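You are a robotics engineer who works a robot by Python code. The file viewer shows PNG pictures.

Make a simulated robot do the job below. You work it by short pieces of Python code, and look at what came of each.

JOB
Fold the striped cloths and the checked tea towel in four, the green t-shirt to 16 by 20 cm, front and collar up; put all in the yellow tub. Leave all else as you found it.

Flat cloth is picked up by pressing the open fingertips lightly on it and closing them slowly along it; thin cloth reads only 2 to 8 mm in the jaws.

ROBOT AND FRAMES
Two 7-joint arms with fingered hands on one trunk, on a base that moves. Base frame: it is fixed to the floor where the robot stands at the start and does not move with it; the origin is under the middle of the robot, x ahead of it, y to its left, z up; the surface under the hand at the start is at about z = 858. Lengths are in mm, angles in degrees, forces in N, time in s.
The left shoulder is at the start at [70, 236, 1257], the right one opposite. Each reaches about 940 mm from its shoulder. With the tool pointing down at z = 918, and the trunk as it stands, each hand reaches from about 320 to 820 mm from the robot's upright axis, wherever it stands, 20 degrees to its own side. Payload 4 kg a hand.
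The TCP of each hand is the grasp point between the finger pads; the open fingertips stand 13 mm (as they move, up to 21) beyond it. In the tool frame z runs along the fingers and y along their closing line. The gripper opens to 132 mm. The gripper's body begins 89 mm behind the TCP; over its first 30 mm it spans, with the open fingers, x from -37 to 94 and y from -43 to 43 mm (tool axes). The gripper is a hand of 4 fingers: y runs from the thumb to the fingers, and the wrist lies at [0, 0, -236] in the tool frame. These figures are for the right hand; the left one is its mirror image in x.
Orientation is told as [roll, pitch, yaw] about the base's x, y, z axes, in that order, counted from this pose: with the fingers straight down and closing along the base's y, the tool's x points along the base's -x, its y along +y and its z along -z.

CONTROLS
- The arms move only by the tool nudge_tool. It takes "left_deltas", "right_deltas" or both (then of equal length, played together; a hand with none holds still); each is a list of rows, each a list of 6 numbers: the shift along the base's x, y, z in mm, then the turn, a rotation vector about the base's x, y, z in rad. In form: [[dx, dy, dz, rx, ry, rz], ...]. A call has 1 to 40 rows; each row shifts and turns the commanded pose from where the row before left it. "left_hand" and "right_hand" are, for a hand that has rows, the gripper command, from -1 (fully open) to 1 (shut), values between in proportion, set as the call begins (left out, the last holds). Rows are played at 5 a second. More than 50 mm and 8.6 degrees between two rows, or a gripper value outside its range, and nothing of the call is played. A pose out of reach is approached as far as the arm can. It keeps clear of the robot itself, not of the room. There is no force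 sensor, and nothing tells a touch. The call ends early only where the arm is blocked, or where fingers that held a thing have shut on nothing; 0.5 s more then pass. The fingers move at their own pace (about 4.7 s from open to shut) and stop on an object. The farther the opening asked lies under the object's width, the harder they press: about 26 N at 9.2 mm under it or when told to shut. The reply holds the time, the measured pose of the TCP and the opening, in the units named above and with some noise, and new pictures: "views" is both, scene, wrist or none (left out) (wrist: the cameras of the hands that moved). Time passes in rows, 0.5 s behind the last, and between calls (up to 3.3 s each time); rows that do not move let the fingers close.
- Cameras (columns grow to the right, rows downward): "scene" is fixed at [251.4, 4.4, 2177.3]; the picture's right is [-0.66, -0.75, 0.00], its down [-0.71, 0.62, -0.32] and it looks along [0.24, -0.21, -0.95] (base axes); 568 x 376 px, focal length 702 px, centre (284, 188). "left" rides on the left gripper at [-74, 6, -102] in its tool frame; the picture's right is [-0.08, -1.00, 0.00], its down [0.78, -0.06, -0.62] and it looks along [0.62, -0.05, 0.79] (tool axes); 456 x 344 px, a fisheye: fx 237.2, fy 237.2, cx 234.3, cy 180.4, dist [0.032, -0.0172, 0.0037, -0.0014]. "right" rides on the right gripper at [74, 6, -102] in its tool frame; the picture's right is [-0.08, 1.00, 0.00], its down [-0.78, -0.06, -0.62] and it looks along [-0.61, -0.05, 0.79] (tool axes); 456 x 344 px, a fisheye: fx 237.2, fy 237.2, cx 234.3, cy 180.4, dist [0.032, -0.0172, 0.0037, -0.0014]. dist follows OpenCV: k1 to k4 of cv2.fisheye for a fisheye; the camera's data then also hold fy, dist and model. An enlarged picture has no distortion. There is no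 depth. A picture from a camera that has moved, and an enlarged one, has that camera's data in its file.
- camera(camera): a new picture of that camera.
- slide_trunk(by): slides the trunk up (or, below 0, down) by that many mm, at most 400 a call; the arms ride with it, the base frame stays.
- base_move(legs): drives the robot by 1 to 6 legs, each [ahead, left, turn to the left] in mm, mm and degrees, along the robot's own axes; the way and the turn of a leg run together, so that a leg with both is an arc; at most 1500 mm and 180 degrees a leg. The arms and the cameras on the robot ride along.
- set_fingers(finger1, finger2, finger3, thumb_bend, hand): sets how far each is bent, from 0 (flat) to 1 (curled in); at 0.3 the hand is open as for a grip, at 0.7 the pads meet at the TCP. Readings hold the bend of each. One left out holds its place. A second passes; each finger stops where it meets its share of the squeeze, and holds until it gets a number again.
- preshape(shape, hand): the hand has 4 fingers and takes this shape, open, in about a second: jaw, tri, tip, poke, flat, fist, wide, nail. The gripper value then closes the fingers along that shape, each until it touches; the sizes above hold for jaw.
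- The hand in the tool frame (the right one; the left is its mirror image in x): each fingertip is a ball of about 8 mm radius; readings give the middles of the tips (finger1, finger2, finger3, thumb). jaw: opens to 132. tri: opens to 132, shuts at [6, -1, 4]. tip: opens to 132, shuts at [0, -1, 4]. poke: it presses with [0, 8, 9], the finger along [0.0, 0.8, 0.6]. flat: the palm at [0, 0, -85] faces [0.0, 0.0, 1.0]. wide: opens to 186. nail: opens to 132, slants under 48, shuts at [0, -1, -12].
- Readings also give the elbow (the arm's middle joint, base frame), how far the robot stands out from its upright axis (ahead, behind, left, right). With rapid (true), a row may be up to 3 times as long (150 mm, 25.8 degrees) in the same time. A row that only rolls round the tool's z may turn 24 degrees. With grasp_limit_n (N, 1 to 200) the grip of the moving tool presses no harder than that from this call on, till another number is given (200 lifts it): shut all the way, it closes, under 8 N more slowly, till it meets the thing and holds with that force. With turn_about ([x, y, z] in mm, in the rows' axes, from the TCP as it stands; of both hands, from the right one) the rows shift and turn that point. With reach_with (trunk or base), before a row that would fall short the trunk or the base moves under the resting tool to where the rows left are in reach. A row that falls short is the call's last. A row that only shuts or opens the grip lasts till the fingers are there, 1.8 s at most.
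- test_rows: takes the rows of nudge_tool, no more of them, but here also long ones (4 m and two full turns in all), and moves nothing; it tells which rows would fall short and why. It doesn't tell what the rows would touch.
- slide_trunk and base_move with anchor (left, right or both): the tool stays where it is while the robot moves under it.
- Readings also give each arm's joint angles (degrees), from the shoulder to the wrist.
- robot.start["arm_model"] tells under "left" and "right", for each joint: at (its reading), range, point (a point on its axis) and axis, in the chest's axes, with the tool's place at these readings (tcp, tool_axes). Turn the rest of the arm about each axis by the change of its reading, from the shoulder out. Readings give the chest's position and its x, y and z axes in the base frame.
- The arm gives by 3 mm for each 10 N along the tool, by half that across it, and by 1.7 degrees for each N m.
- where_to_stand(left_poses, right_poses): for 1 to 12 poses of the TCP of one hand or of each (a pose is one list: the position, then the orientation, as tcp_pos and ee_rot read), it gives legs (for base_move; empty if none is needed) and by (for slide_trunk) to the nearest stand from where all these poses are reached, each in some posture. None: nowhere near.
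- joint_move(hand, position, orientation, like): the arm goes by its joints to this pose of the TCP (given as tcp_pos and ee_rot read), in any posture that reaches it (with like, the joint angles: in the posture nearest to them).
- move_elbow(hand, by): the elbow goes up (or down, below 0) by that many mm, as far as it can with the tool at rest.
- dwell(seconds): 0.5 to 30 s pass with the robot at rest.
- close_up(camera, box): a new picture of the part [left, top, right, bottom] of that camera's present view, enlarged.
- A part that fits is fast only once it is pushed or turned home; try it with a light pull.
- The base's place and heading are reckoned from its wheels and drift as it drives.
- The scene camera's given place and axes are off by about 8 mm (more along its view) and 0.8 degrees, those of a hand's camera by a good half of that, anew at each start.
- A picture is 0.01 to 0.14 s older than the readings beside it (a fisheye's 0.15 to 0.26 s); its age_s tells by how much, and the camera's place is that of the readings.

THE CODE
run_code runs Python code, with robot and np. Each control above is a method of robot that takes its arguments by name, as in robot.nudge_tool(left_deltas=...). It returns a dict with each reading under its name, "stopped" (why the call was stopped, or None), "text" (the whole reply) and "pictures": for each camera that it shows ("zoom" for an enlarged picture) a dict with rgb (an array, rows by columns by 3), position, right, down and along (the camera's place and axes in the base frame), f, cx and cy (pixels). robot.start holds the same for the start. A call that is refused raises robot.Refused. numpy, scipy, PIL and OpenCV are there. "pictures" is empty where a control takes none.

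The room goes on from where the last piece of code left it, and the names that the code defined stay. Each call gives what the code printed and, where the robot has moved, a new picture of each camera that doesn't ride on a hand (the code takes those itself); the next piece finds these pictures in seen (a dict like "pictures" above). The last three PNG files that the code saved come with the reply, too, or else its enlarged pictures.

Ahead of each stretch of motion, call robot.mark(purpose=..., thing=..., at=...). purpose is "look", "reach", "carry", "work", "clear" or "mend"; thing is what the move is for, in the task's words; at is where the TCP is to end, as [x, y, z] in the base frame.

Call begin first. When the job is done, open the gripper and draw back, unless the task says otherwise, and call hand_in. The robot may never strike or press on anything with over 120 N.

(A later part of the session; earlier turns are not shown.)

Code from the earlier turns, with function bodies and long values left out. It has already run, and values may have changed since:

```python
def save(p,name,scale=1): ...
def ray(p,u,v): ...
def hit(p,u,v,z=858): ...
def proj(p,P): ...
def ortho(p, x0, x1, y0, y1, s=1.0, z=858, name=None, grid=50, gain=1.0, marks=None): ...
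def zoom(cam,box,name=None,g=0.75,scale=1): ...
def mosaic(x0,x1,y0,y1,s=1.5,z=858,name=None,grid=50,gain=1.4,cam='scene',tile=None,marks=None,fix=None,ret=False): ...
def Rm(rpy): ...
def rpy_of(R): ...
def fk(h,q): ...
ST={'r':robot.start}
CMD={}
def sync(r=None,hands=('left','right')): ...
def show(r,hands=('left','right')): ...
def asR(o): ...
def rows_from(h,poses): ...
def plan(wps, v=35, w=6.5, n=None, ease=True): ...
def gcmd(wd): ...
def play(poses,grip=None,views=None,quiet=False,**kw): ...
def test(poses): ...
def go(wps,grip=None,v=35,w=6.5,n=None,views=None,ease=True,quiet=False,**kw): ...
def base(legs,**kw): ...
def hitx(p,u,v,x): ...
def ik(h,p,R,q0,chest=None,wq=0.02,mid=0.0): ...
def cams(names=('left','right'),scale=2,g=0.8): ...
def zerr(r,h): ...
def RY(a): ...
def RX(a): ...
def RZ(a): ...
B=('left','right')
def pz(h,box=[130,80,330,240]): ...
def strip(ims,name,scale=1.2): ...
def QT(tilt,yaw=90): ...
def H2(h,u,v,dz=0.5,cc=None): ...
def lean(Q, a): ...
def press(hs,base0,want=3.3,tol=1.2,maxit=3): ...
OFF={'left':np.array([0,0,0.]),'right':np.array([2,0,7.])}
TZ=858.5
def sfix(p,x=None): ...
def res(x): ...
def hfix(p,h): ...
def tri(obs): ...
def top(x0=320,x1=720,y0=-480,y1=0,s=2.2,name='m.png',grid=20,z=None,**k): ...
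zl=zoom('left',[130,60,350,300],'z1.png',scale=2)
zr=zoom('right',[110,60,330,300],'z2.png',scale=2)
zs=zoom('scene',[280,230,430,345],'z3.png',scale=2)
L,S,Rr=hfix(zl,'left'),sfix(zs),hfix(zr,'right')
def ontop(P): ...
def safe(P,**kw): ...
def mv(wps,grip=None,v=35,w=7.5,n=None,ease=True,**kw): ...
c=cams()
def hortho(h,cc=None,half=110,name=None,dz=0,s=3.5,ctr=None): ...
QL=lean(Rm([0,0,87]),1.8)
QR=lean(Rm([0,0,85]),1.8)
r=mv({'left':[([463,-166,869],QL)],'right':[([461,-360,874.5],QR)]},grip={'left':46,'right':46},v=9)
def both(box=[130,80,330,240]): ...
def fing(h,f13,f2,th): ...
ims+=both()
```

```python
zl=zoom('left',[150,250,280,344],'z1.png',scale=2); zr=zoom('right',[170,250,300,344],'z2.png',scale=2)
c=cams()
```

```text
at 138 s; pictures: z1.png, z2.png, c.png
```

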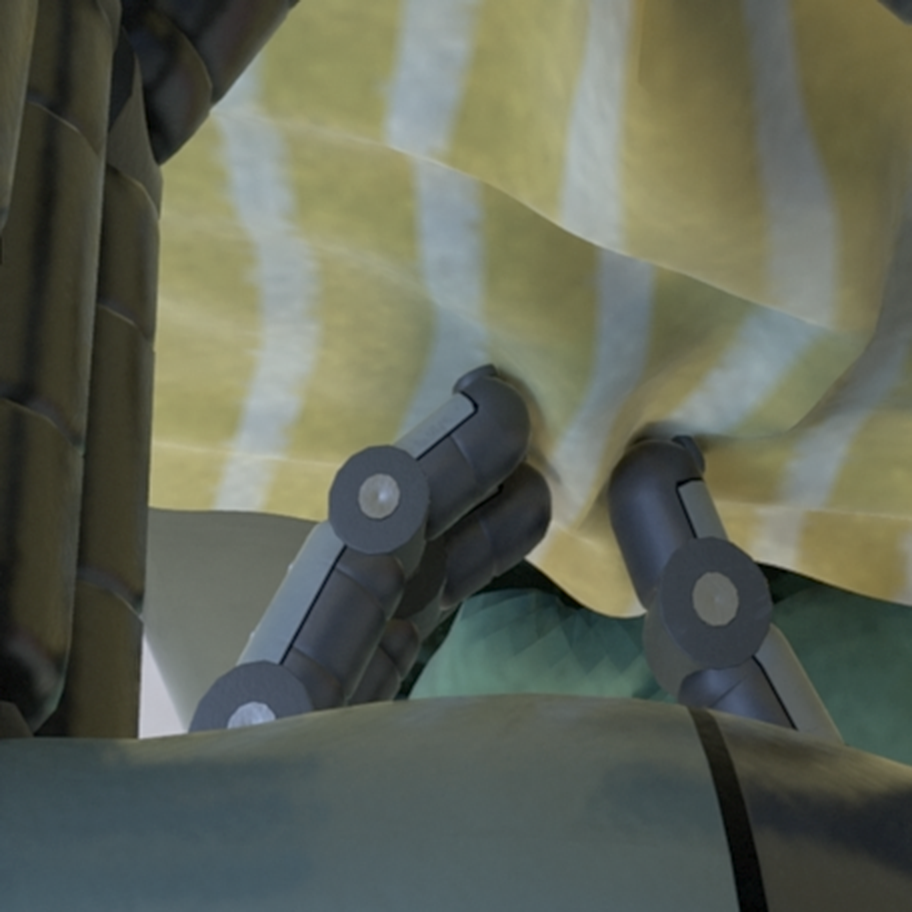

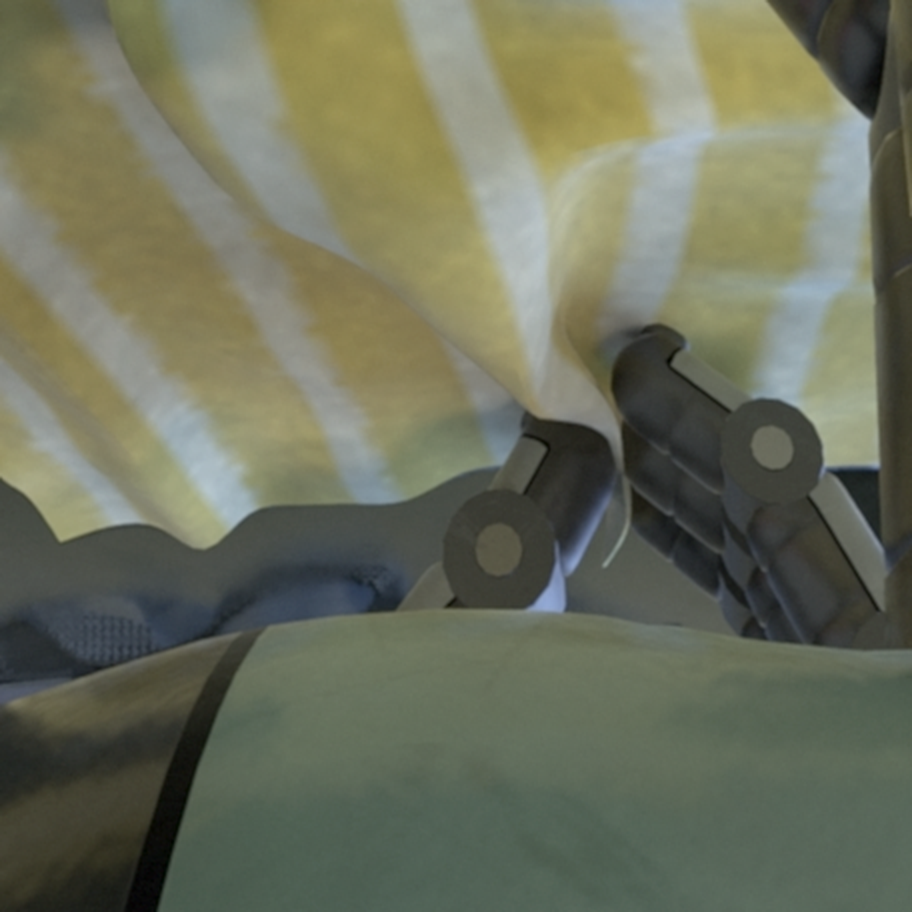

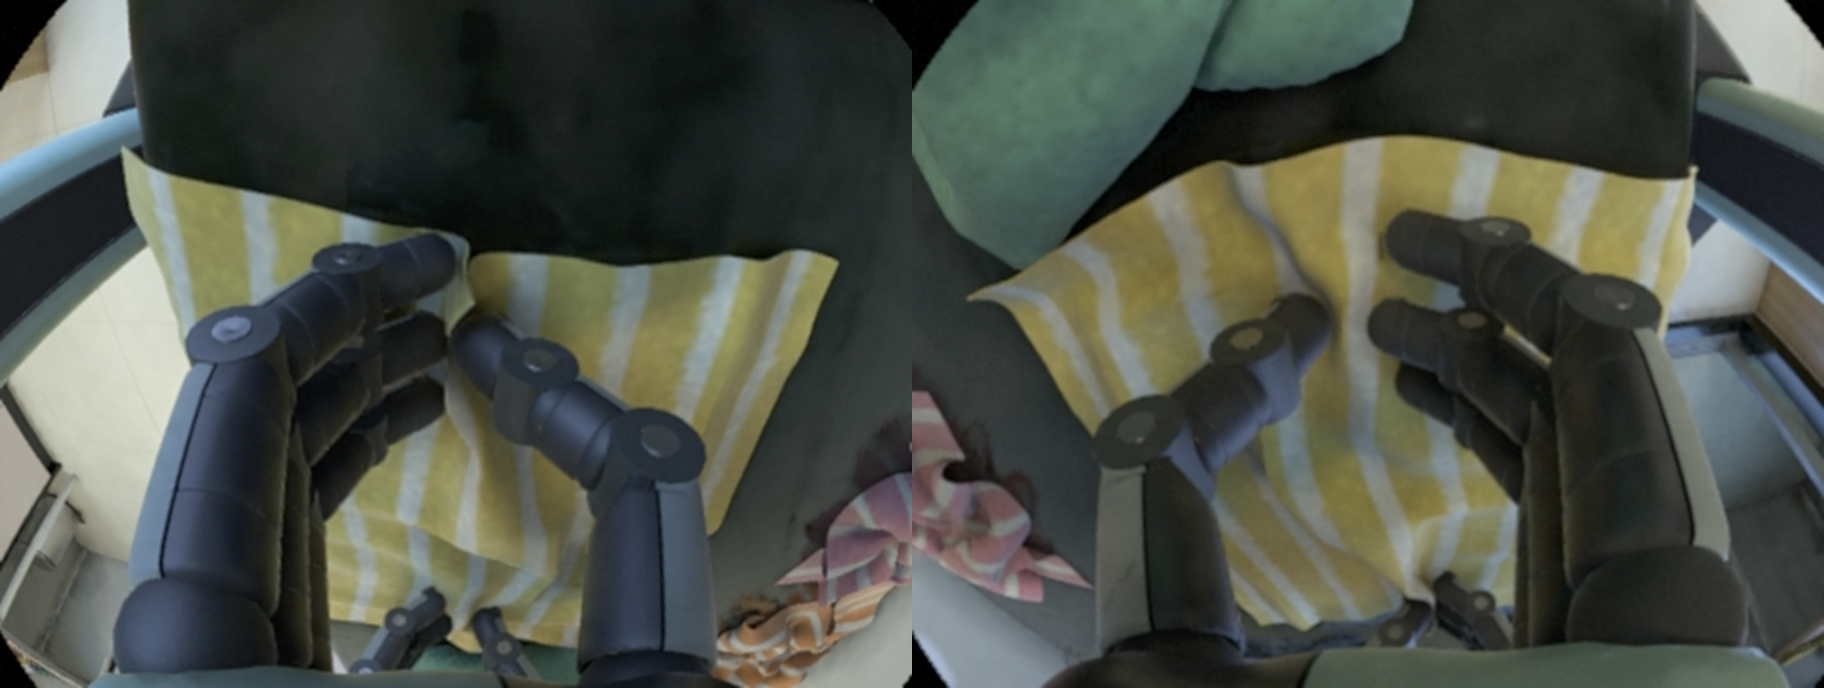

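```python
go({'right':[(CMD['right'][0]+[0,0,3],None)]},n=1,quiet=True)
fing('right',0.69,0.73,0.74)
robot.mark(purpose='work',thing='yellow striped cloth',at=[450,-160,1020])
r=mv({'left':[([460,-164,920],QT(0)),([450,-160,1020],QT(0))],'right':[([458,-361,926],QT(0)),([450,-362,1027],QT(0))]},v=22)
print(r['left_fingertips'],r['right_fingertips'])
c=cams()
zs=zoom('scene',[230,150,440,330],'z3.png',scale=2)
```

```text
right 139.3 None [[23.2, 9.6, 5.3], [0.3, 10.2, 3.7], [-23.2, 10.2, 4.3], [0.0, -5.9, 1.4]] [0.69, 0.69, 0.69, 0.71] zerr -0.1
t 141.6 stopped: None base [-1.0, -241.3, 0.2] chest z 1395.8
  left [450.5, -159.6, 1020.5] [0.0, -0.1, 90.1] w 14.1 err [0.5 0.4 0.5] elb [ 400.   95. 1449.] q [ 102.   22. -116.  112.  -66.    2.   -2.]
  right [450.5, -361.9, 1026.9] [0.0, 0.1, 90.3] w 13.0 err [ 0.5  0.1 -0.1] elb [ 385. -615. 1451.] q [ 102.   28. -116.  115.  -68.    1.   -6.]
[[-23.3, 10.1, 5.2], [-0.4, 9.3, 4.1], [23.0, 9.5, 4.9], [-1.2, -8.0, 2.4]] [[23.2, 9.6, 5.3], [0.2, 10.8, 4.1], [-23.2, 10.2, 4.3], [0.0, -5.9, 1.4]]
at 143 s; pictures: scene, c.png, z3.png
```

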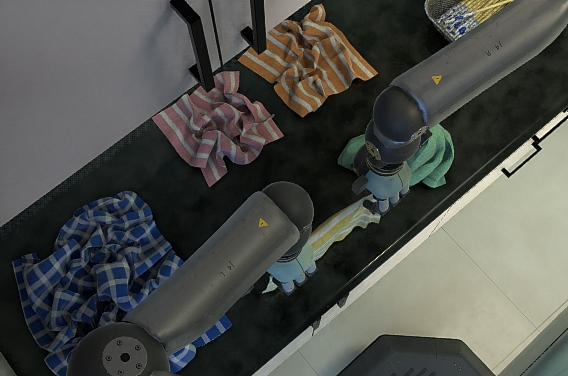

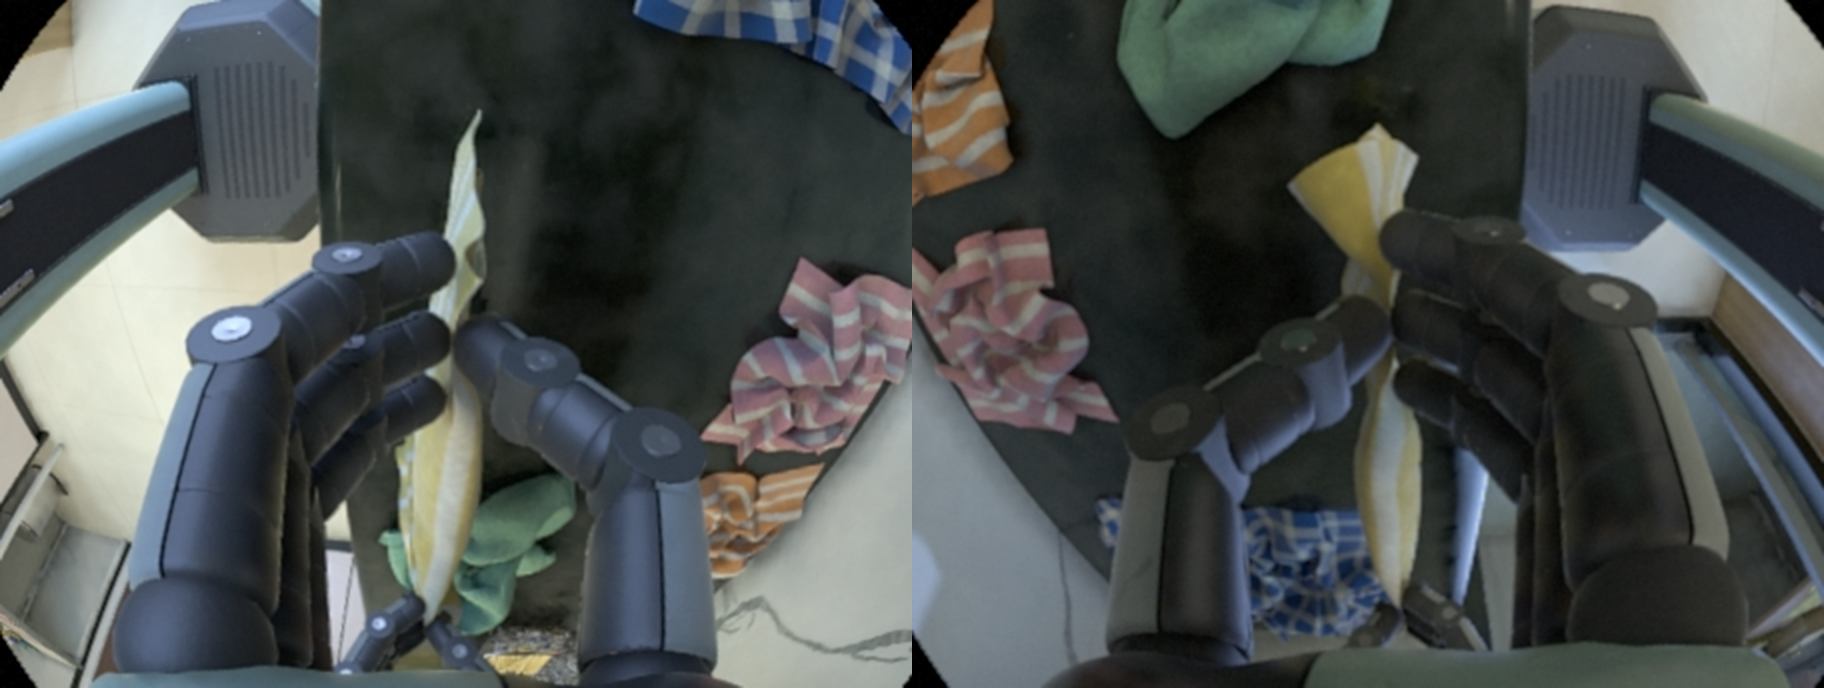

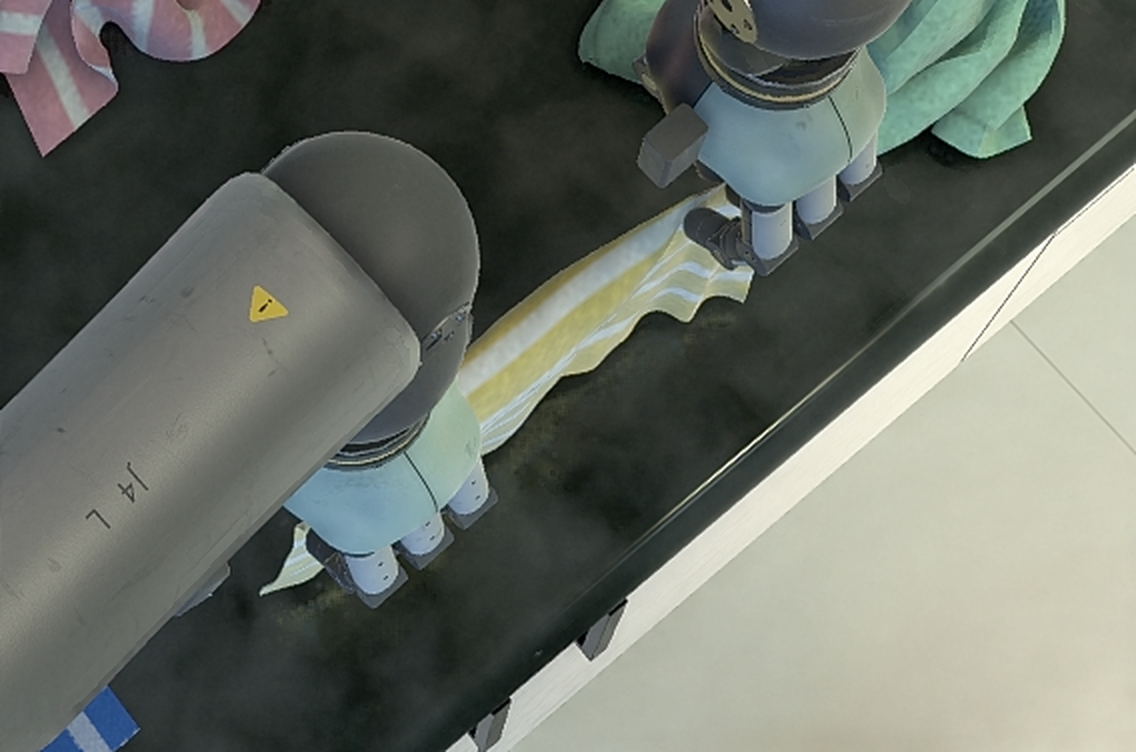

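```python
def layx(ys,x0,x1,ztouch,zend=24,t1=30,v=20,hs=B,pre=None):
    # lay a hanging cloth, drawing along x from x0 to x1 (world heights)
    sg=np.sign(x1-x0); L=x1-x0
    pts=(pre or [])+[(x0-sg*20,ztouch+18,0),(x0+0.2*L,ztouch-0.13*(ztouch-TZ-zend),t1*.25),(x0+0.62*L,ztouch-0.62*(ztouch-TZ-zend),t1*.7),(x1,TZ+zend,t1)]
    return {h:[(np.array([x,ys[h],z])+OFF[h],QT(t)) for x,z,t in pts] for h in hs}
robot.mark(purpose='work',thing='yellow striped cloth',at=[462,-130,883])
r=mv(layx({'left':-130,'right':-338},590,462,989),v=22)
ims=both([100,60,360,280]); 
robot.mark(purpose='clear',thing='yellow striped cloth',at=[425,-130,930])
r=mv({h:[(CMD[h][0]+[-4,0,1],None)] for h in B},grip={'left':34,'right':34},n=3)
ims+=both([100,60,360,280]); strip(ims,'s.png',1.0)
r=mv({'left':[(CMD['left'][0]+[-22,0,2],QT(20)),([425,-110,935],QT(5))],'right':[(CMD['right'][0]+[-22,0,2],QT(20)),([425,-345,942],QT(5))]},v=16)
c=cams(); top(340,660,-440,-40,3)
```

```text
t 147.4 stopped: None base [-1.0, -241.3, 0.2] chest z 1396.9
  left [462.2, -129.7, 882.5] [-30.1, -0.1, 90.1] w 14.1 err [0.2 0.3 0. ] elb [ 388.  112. 1317.] q [  79.   24. -126.  114.  -52.  -55.   -8.]
  right [464.2, -338.3, 889.0] [-29.8, 0.3, 90.0] w 12.8 err [ 0.2 -0.3 -0.5] elb [ 399. -568. 1329.] q [  82.   19. -127.  113.  -55.  -52.   -1.]
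t 148.9 stopped: None base [-1.0, -241.3, 0.2] chest z 1396.9
  left [458.5, -129.7, 883.8] [-30.1, -0.1, 90.0] w 33.6 err [0.5 0.3 0.3] elb [ 388.  111. 1316.] q [  79.   24. -126.  114.  -52.  -55.   -7.]
  right [460.3, -337.9, 889.7] [-29.8, 0.3, 90.0] w 33.0 err [ 0.3  0.1 -0.8] elb [ 399. -567. 1328.] q [  81.   19. -127.  113.  -56.  -52.   -0.]
t 151.3 stopped: None base [-1.0, -241.3, 0.2] chest z 1396.9
  left [425.3, -110.9, 936.2] [-5.1, 0.2, 89.9] w 33.8 err [ 0.3 -0.9  1.2] elb [ 382.  147. 1368.] q [  87.   31. -116.  116.  -65.  -19.   -8.]
  right [425.1, -344.7, 941.3] [-5.1, 0.4, 90.0] w 33.0 err [ 0.1  0.3 -0.7] elb [ 396. -598. 1377.] q [  89.   25. -117.  114.  -65.  -17.   -3.]
at 151 s; pictures: scene, s.png, c.png, m.png
```

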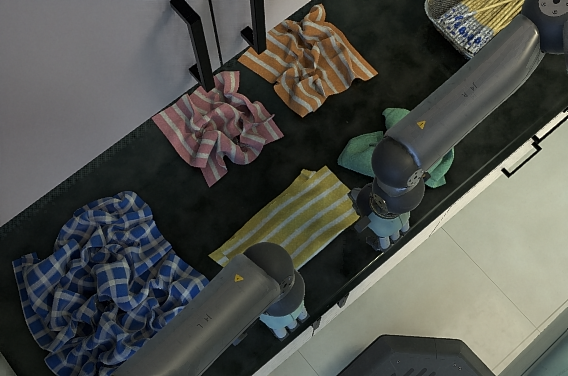

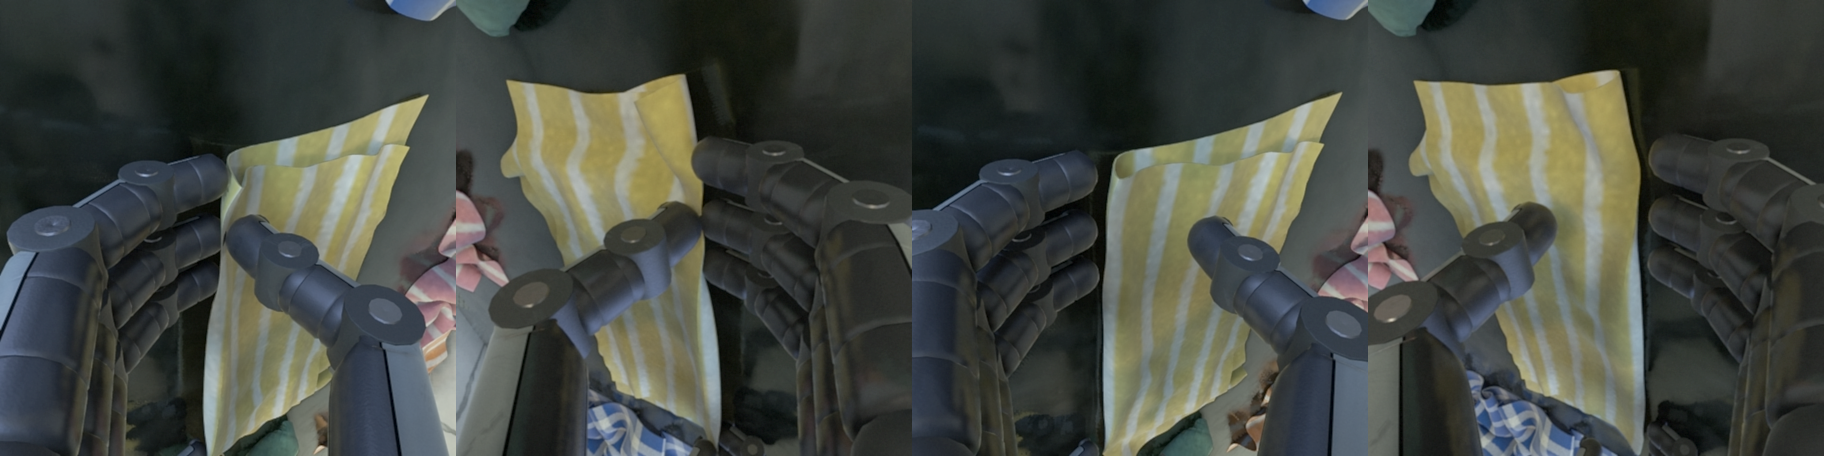

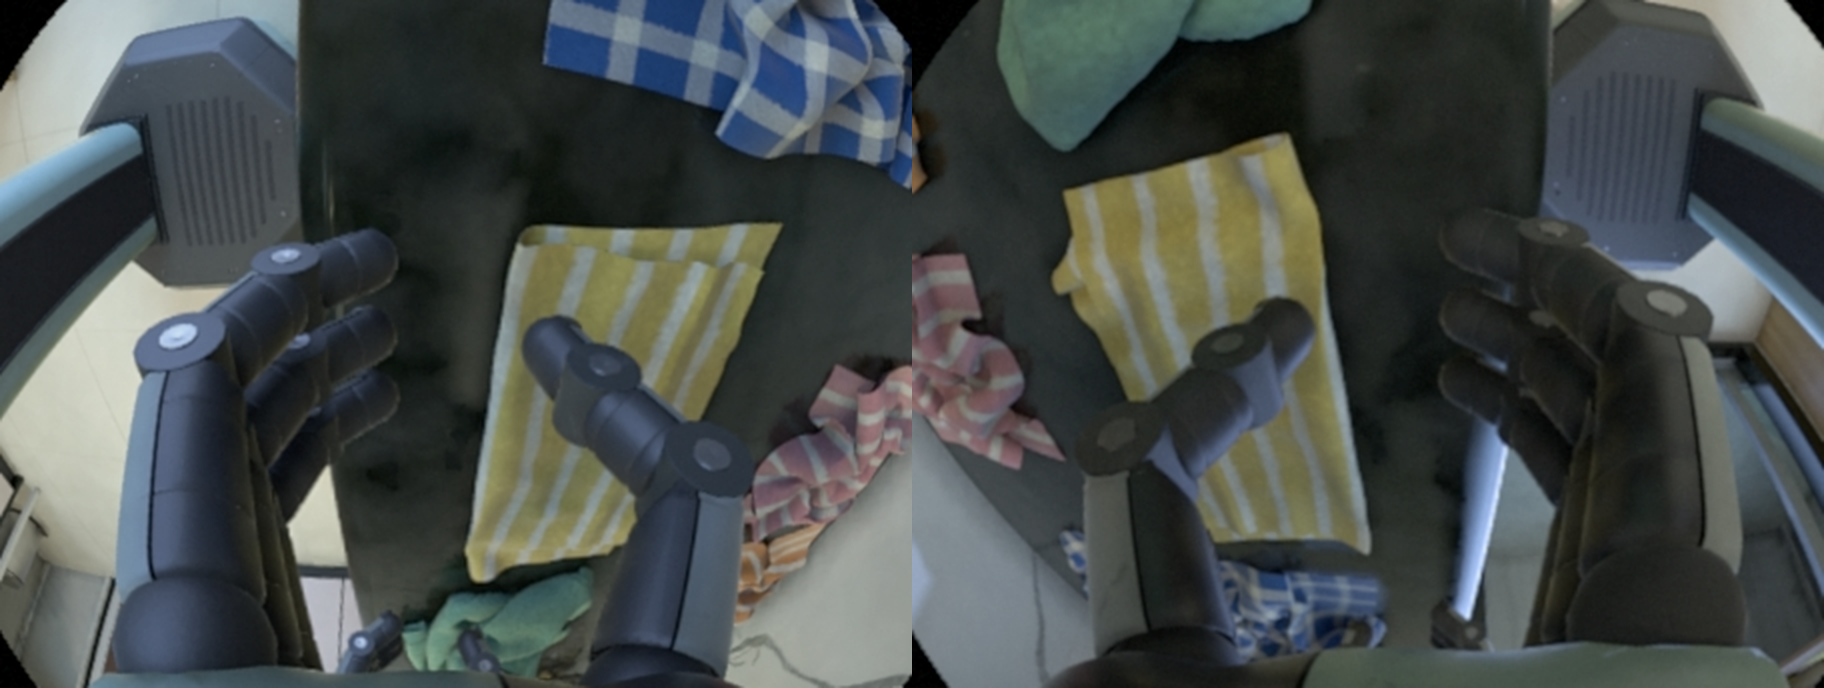

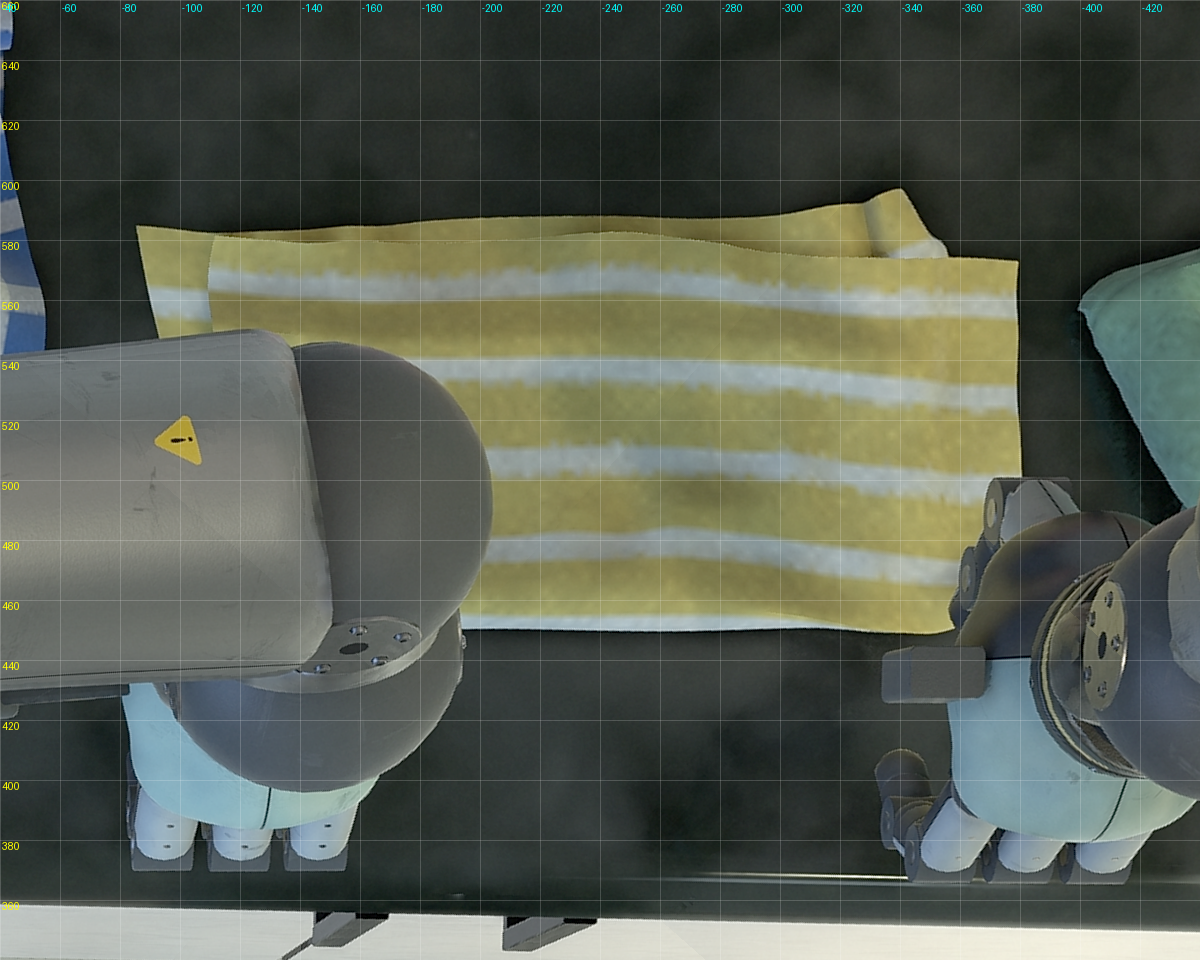

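```python
robot.mark(purpose='reach',thing='yellow striped cloth',at=[526,-238,874.5])
Q=lean(Rm([0,0,180]),1.3)
r=mv({'left':[([425,-50,985],QT(0)),([425,0,1010],QT(0))],'right':[([480,-290,945],QT(0,140)),([526,-238,905],Q)]},grip={'right':70},v=30,w=8)
r=mv({'right':[([526,-238,874],Q)]},v=9)
press(['right'],{'right':-0.2},want=2.6,tol=1.2,maxit=2)
box=[90,0,380,240]
ims=[pz('right',box)]
robot.mark(purpose='work',thing='yellow striped cloth',at=[526,-238,874.5])
fing('right',0.61,0.61,0.61); ims.append(pz('right',box))
strip(ims,'s.png',1.6)
zl=zoom('left',[200,170,330,310],'z1.png',scale=2)
```

```text
t 154.8 stopped: None base [-1.0, -241.3, 0.2] chest z 1396.1
  left [425.3, 0.9, 1010.5] [0.0, 0.1, 89.8] w 33.8 err [0.3 0.9 0.5] elb [ 314.  242. 1423.] q [  99.   50. -116.  122.  -70.   -5.  -20.]
  right [525.5, -238.0, 904.2] [1.3, 0.2, 179.9] w 69.5 err [-0.5  0.  -0.8] elb [ 416. -440. 1385.] q [  91.   -2. -129.   77.  -53.    9.  -98.]
t 156.3 stopped: None base [-1.1, -241.3, 0.2] chest z 1396.4
  right [526.2, -238.0, 877.7] [0.9, 0.2, -179.6] w 69.1 err [0.2 0.  3.7] elb [ 414. -439. 1359.] q [  87.   -2. -128.   72.  -53.    7. -102.]
t 156.6 stopped: None base [-1.0, -241.3, 0.2] chest z 1396.3
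  right [526.4, -238.3, 877.7] [1.0, 0.1, -179.6] w 69.5 err [ 0.4 -0.3  2.4] elb [ 414. -439. 1359.] q [  87.   -2. -128.   72.  -53.    8. -102.]
right 157.5 None [[23.7, 23.5, 5.0], [-0.1, 24.0, 6.3], [-23.1, 24.5, 4.7], [-0.5, -26.3, 3.7]] [0.6, 0.6, 0.6, 0.6] zerr 2.7
at 158 s; pictures: scene, s.png, z1.png
```

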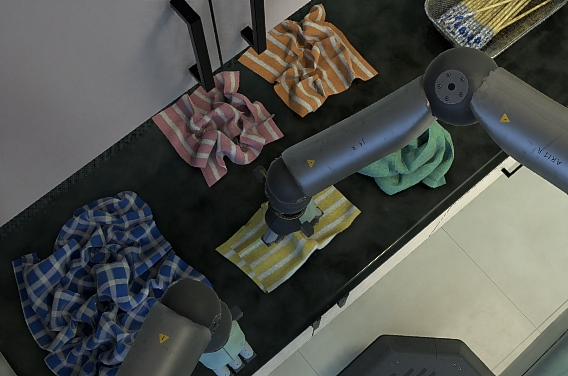

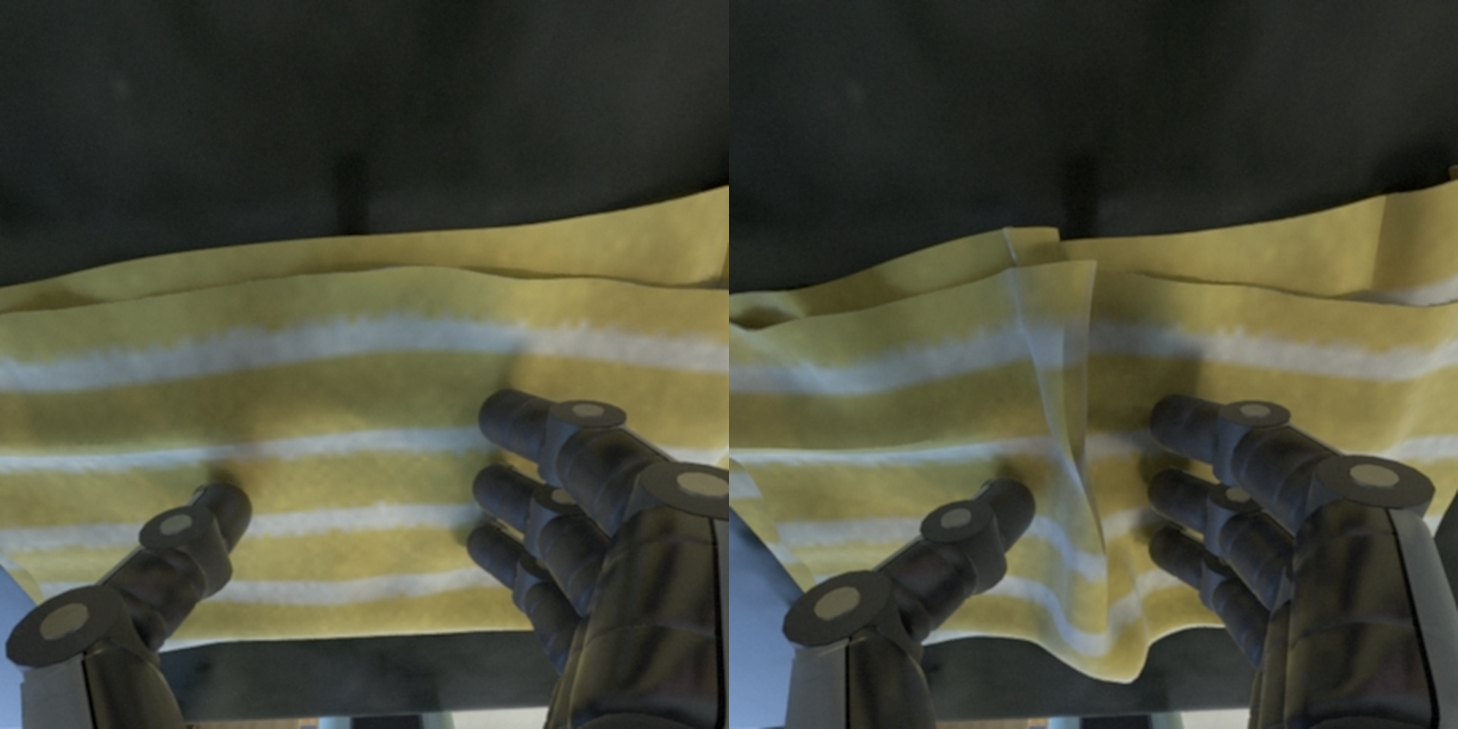

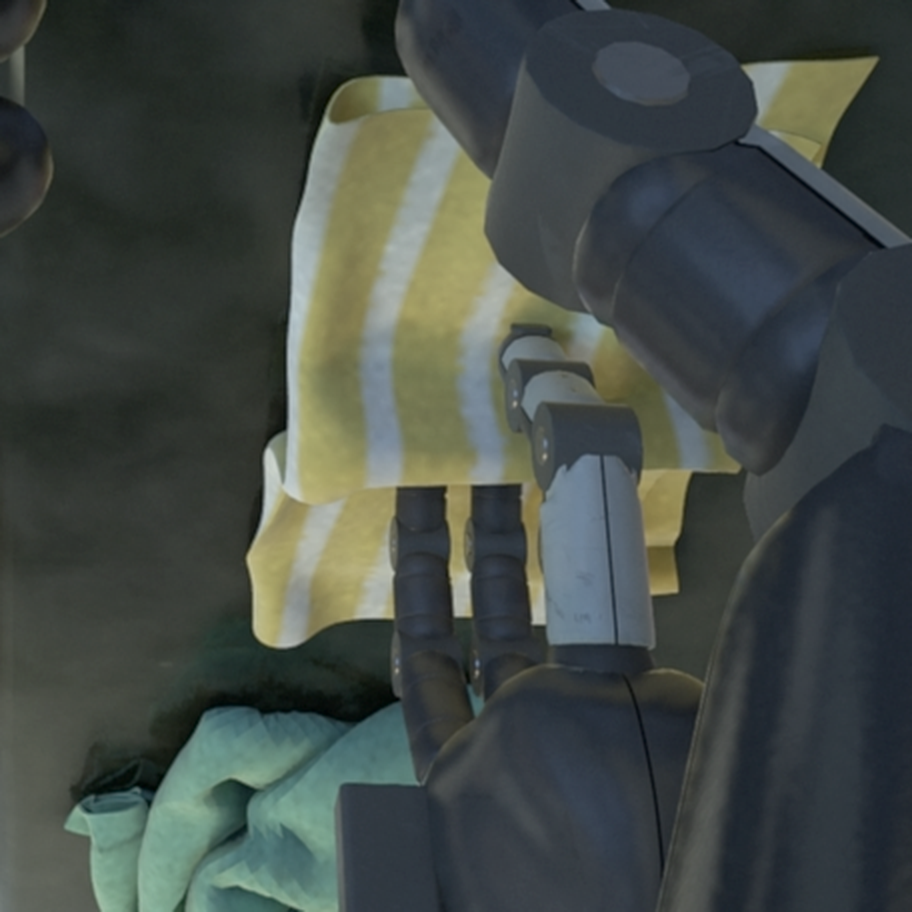

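```python
r=fing('right',0.68,0.73,0.74); ims=[pz('right',box)]
def pinched(h,r=None):
    r=r or ST['r']; f=np.array(r[h+'_fingertips']); return np.linalg.norm(f[1]-f[3])
print('gap',pinched('right'))
if pinched('right')>22:
    go({'right':[(CMD['right'][0]+[0,0,3],None)]},n=1,quiet=True); fing('right',0.68,0.73,0.74)
robot.mark(purpose='carry',thing='yellow striped cloth',at=[500,-300,1100])
r=mv({'right':[([526,-238,930],Rm([0,0,180])),([520,-250,1020],Rm([0,0,175])),([500,-300,1100],Rm([0,0,150]))]},v=25)
ims.append(pz('right',box)); strip(ims,'s.png',1.6)
c=cams()
zs=zoom('scene',[230,110,440,290],'z3.png',scale=2)
```

```text
right 158.4 None [[21.9, 12.4, 4.4], [0.3, 9.8, 5.1], [-23.2, 11.5, 4.4], [-0.3, -8.2, 3.6]] [0.68, 0.69, 0.68, 0.71] zerr 2.5
gap 18.07235457819484
t 161.4 stopped: None base [-1.0, -241.3, 0.2] chest z 1396.2
  right [500.3, -300.7, 1100.7] [-0.2, 0.2, 150.2] w 14.9 err [ 0.3 -0.7  0.7] elb [ 395. -559. 1493.] q [ 108.   18. -111.  103.  -72.   13.  -67.]
at 163 s; pictures: scene, s.png, c.png, z3.png
```

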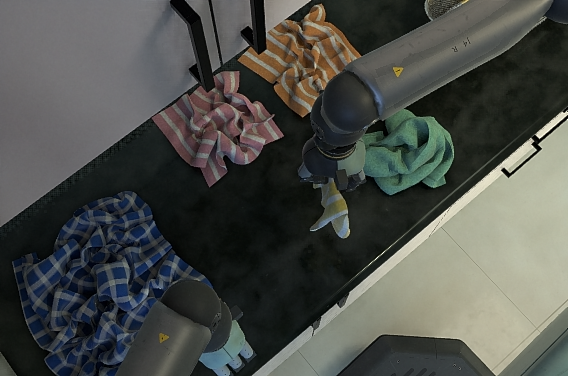

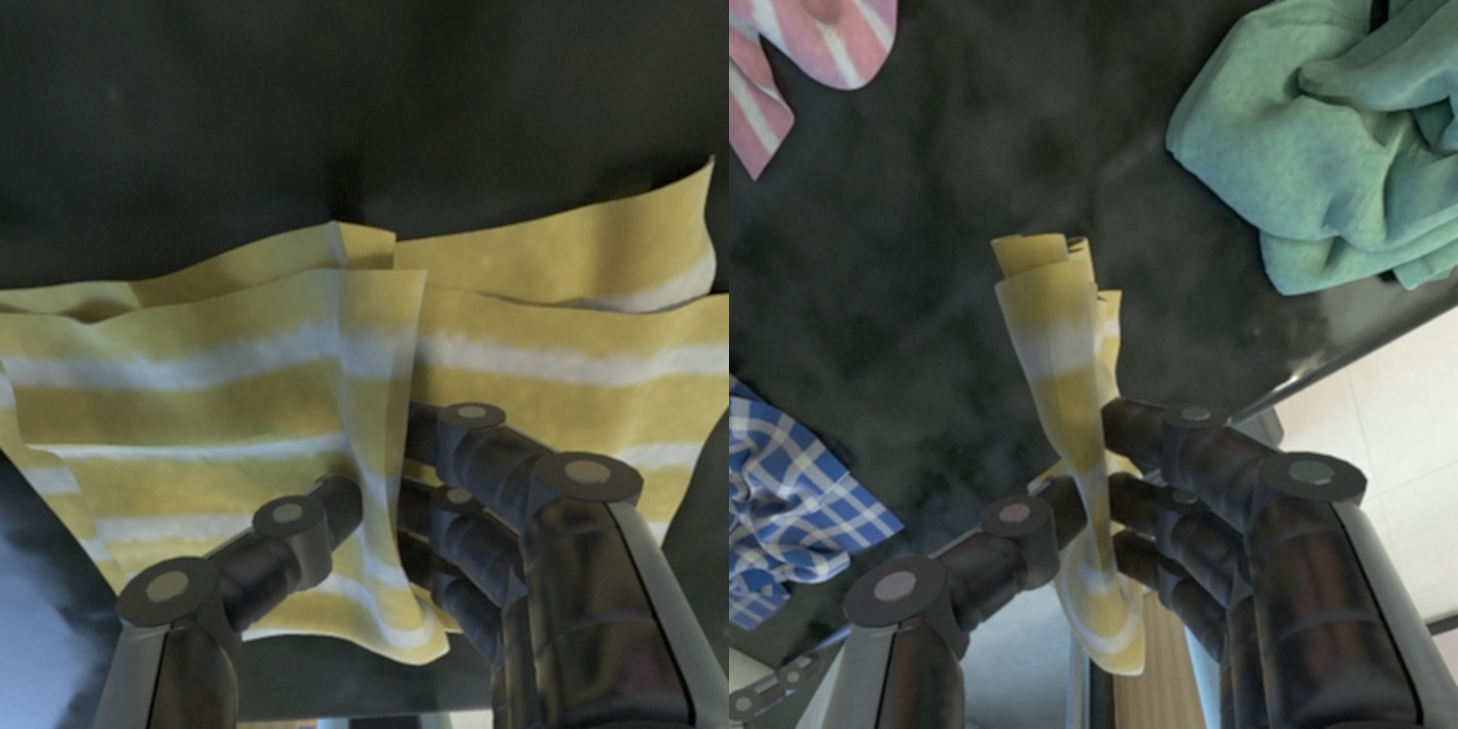

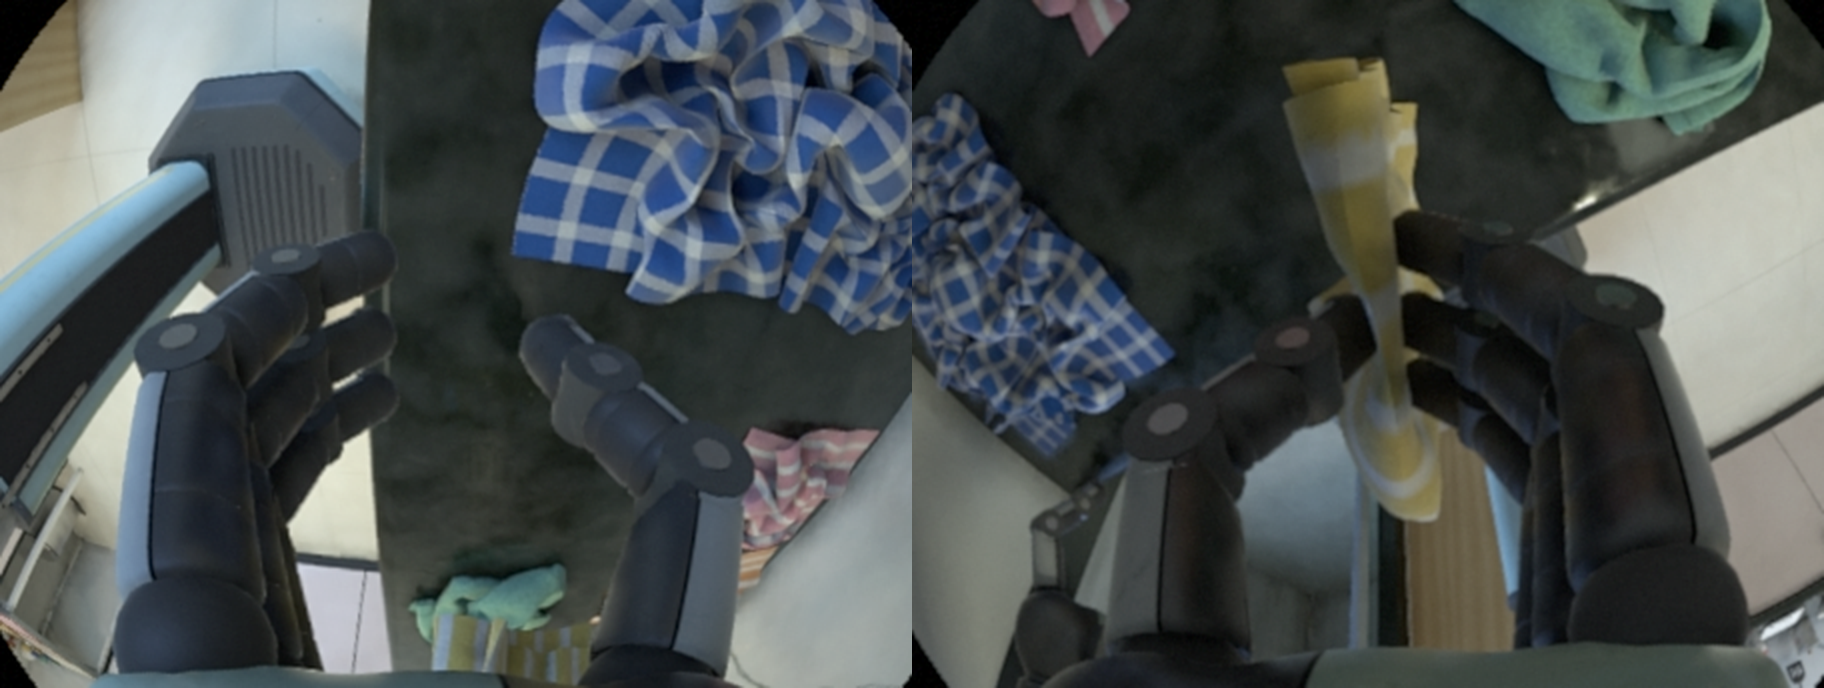

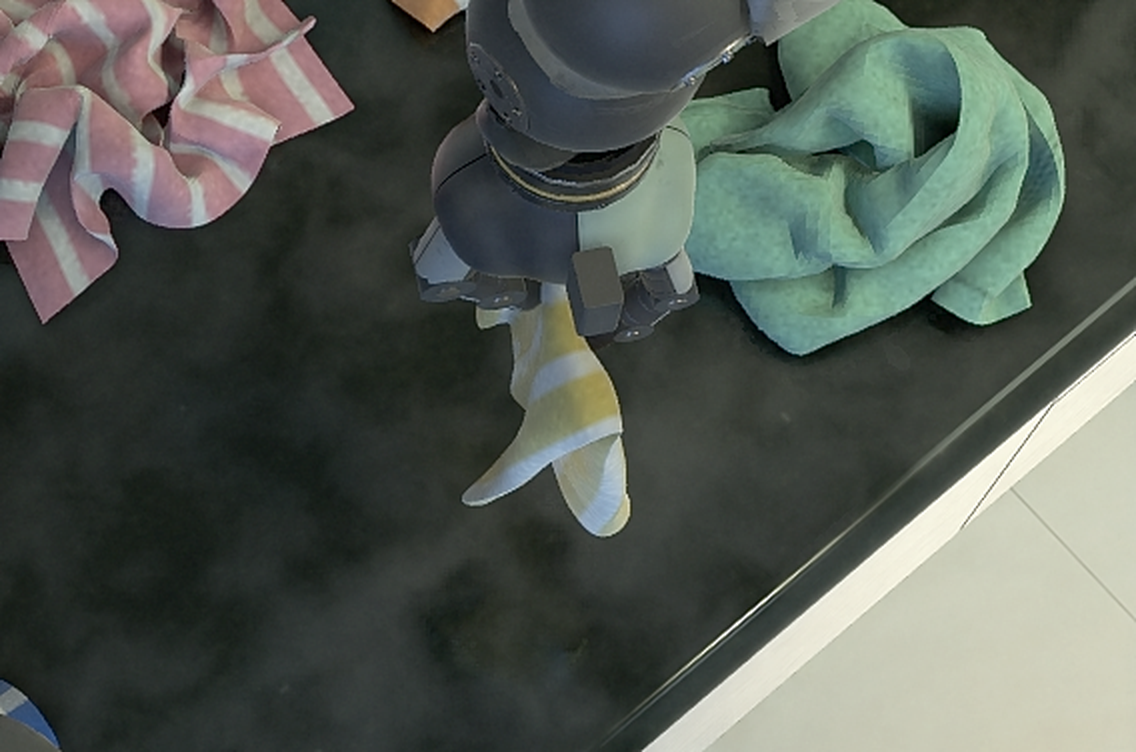

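```python
robot.mark(purpose='carry',thing='yellow striped cloth',at=[520,-1290,1105])
r=base([[0,-780,0]])
r=mv({'right':[([520,-1290,1105],Rm([0,0,90]))]},v=35)
c=cams()
ortho(c['right'],250,800,-1750,-1100,1.6,z=940+7,name='o1.png',grid=50,gain=1.2)
ortho(c['right'],250,800,-1750,-1100,1.6,z=TZ+7+4,name='o2.png',grid=50,gain=1.2);
```

```text
t 166.9 stopped: None base [-4.1, -1004.4, -0.3] chest z 1396.6
  left [422.2, -763.6, 1010.3] [0.0, 0.1, 89.6] w 33.8 err [0. 0. 0.] elb [ 312. -523. 1423.] q [  99.   50. -116.  122.  -70.   -5.  -20.]
  right [496.0, -1064.6, 1100.4] [-0.1, 0.2, 150.1] w 14.9 err [0. 0. 0.] elb [  390. -1324.  1493.] q [ 108.   18. -111.  103.  -72.   13.  -67.]
t 170.4 stopped: None base [-4.1, -1004.6, -0.3] chest z 1395.8
  right [519.9, -1290.3, 1104.8] [-0.2, 0.3, 89.9] w 14.9 err [-0.1 -0.3 -0.2] elb [  308. -1475.  1484.] q [ 113.   46. -119.  104.  -75.   12.  -35.]
at 171 s; pictures: scene, c.png, o1.png, o2.png
```

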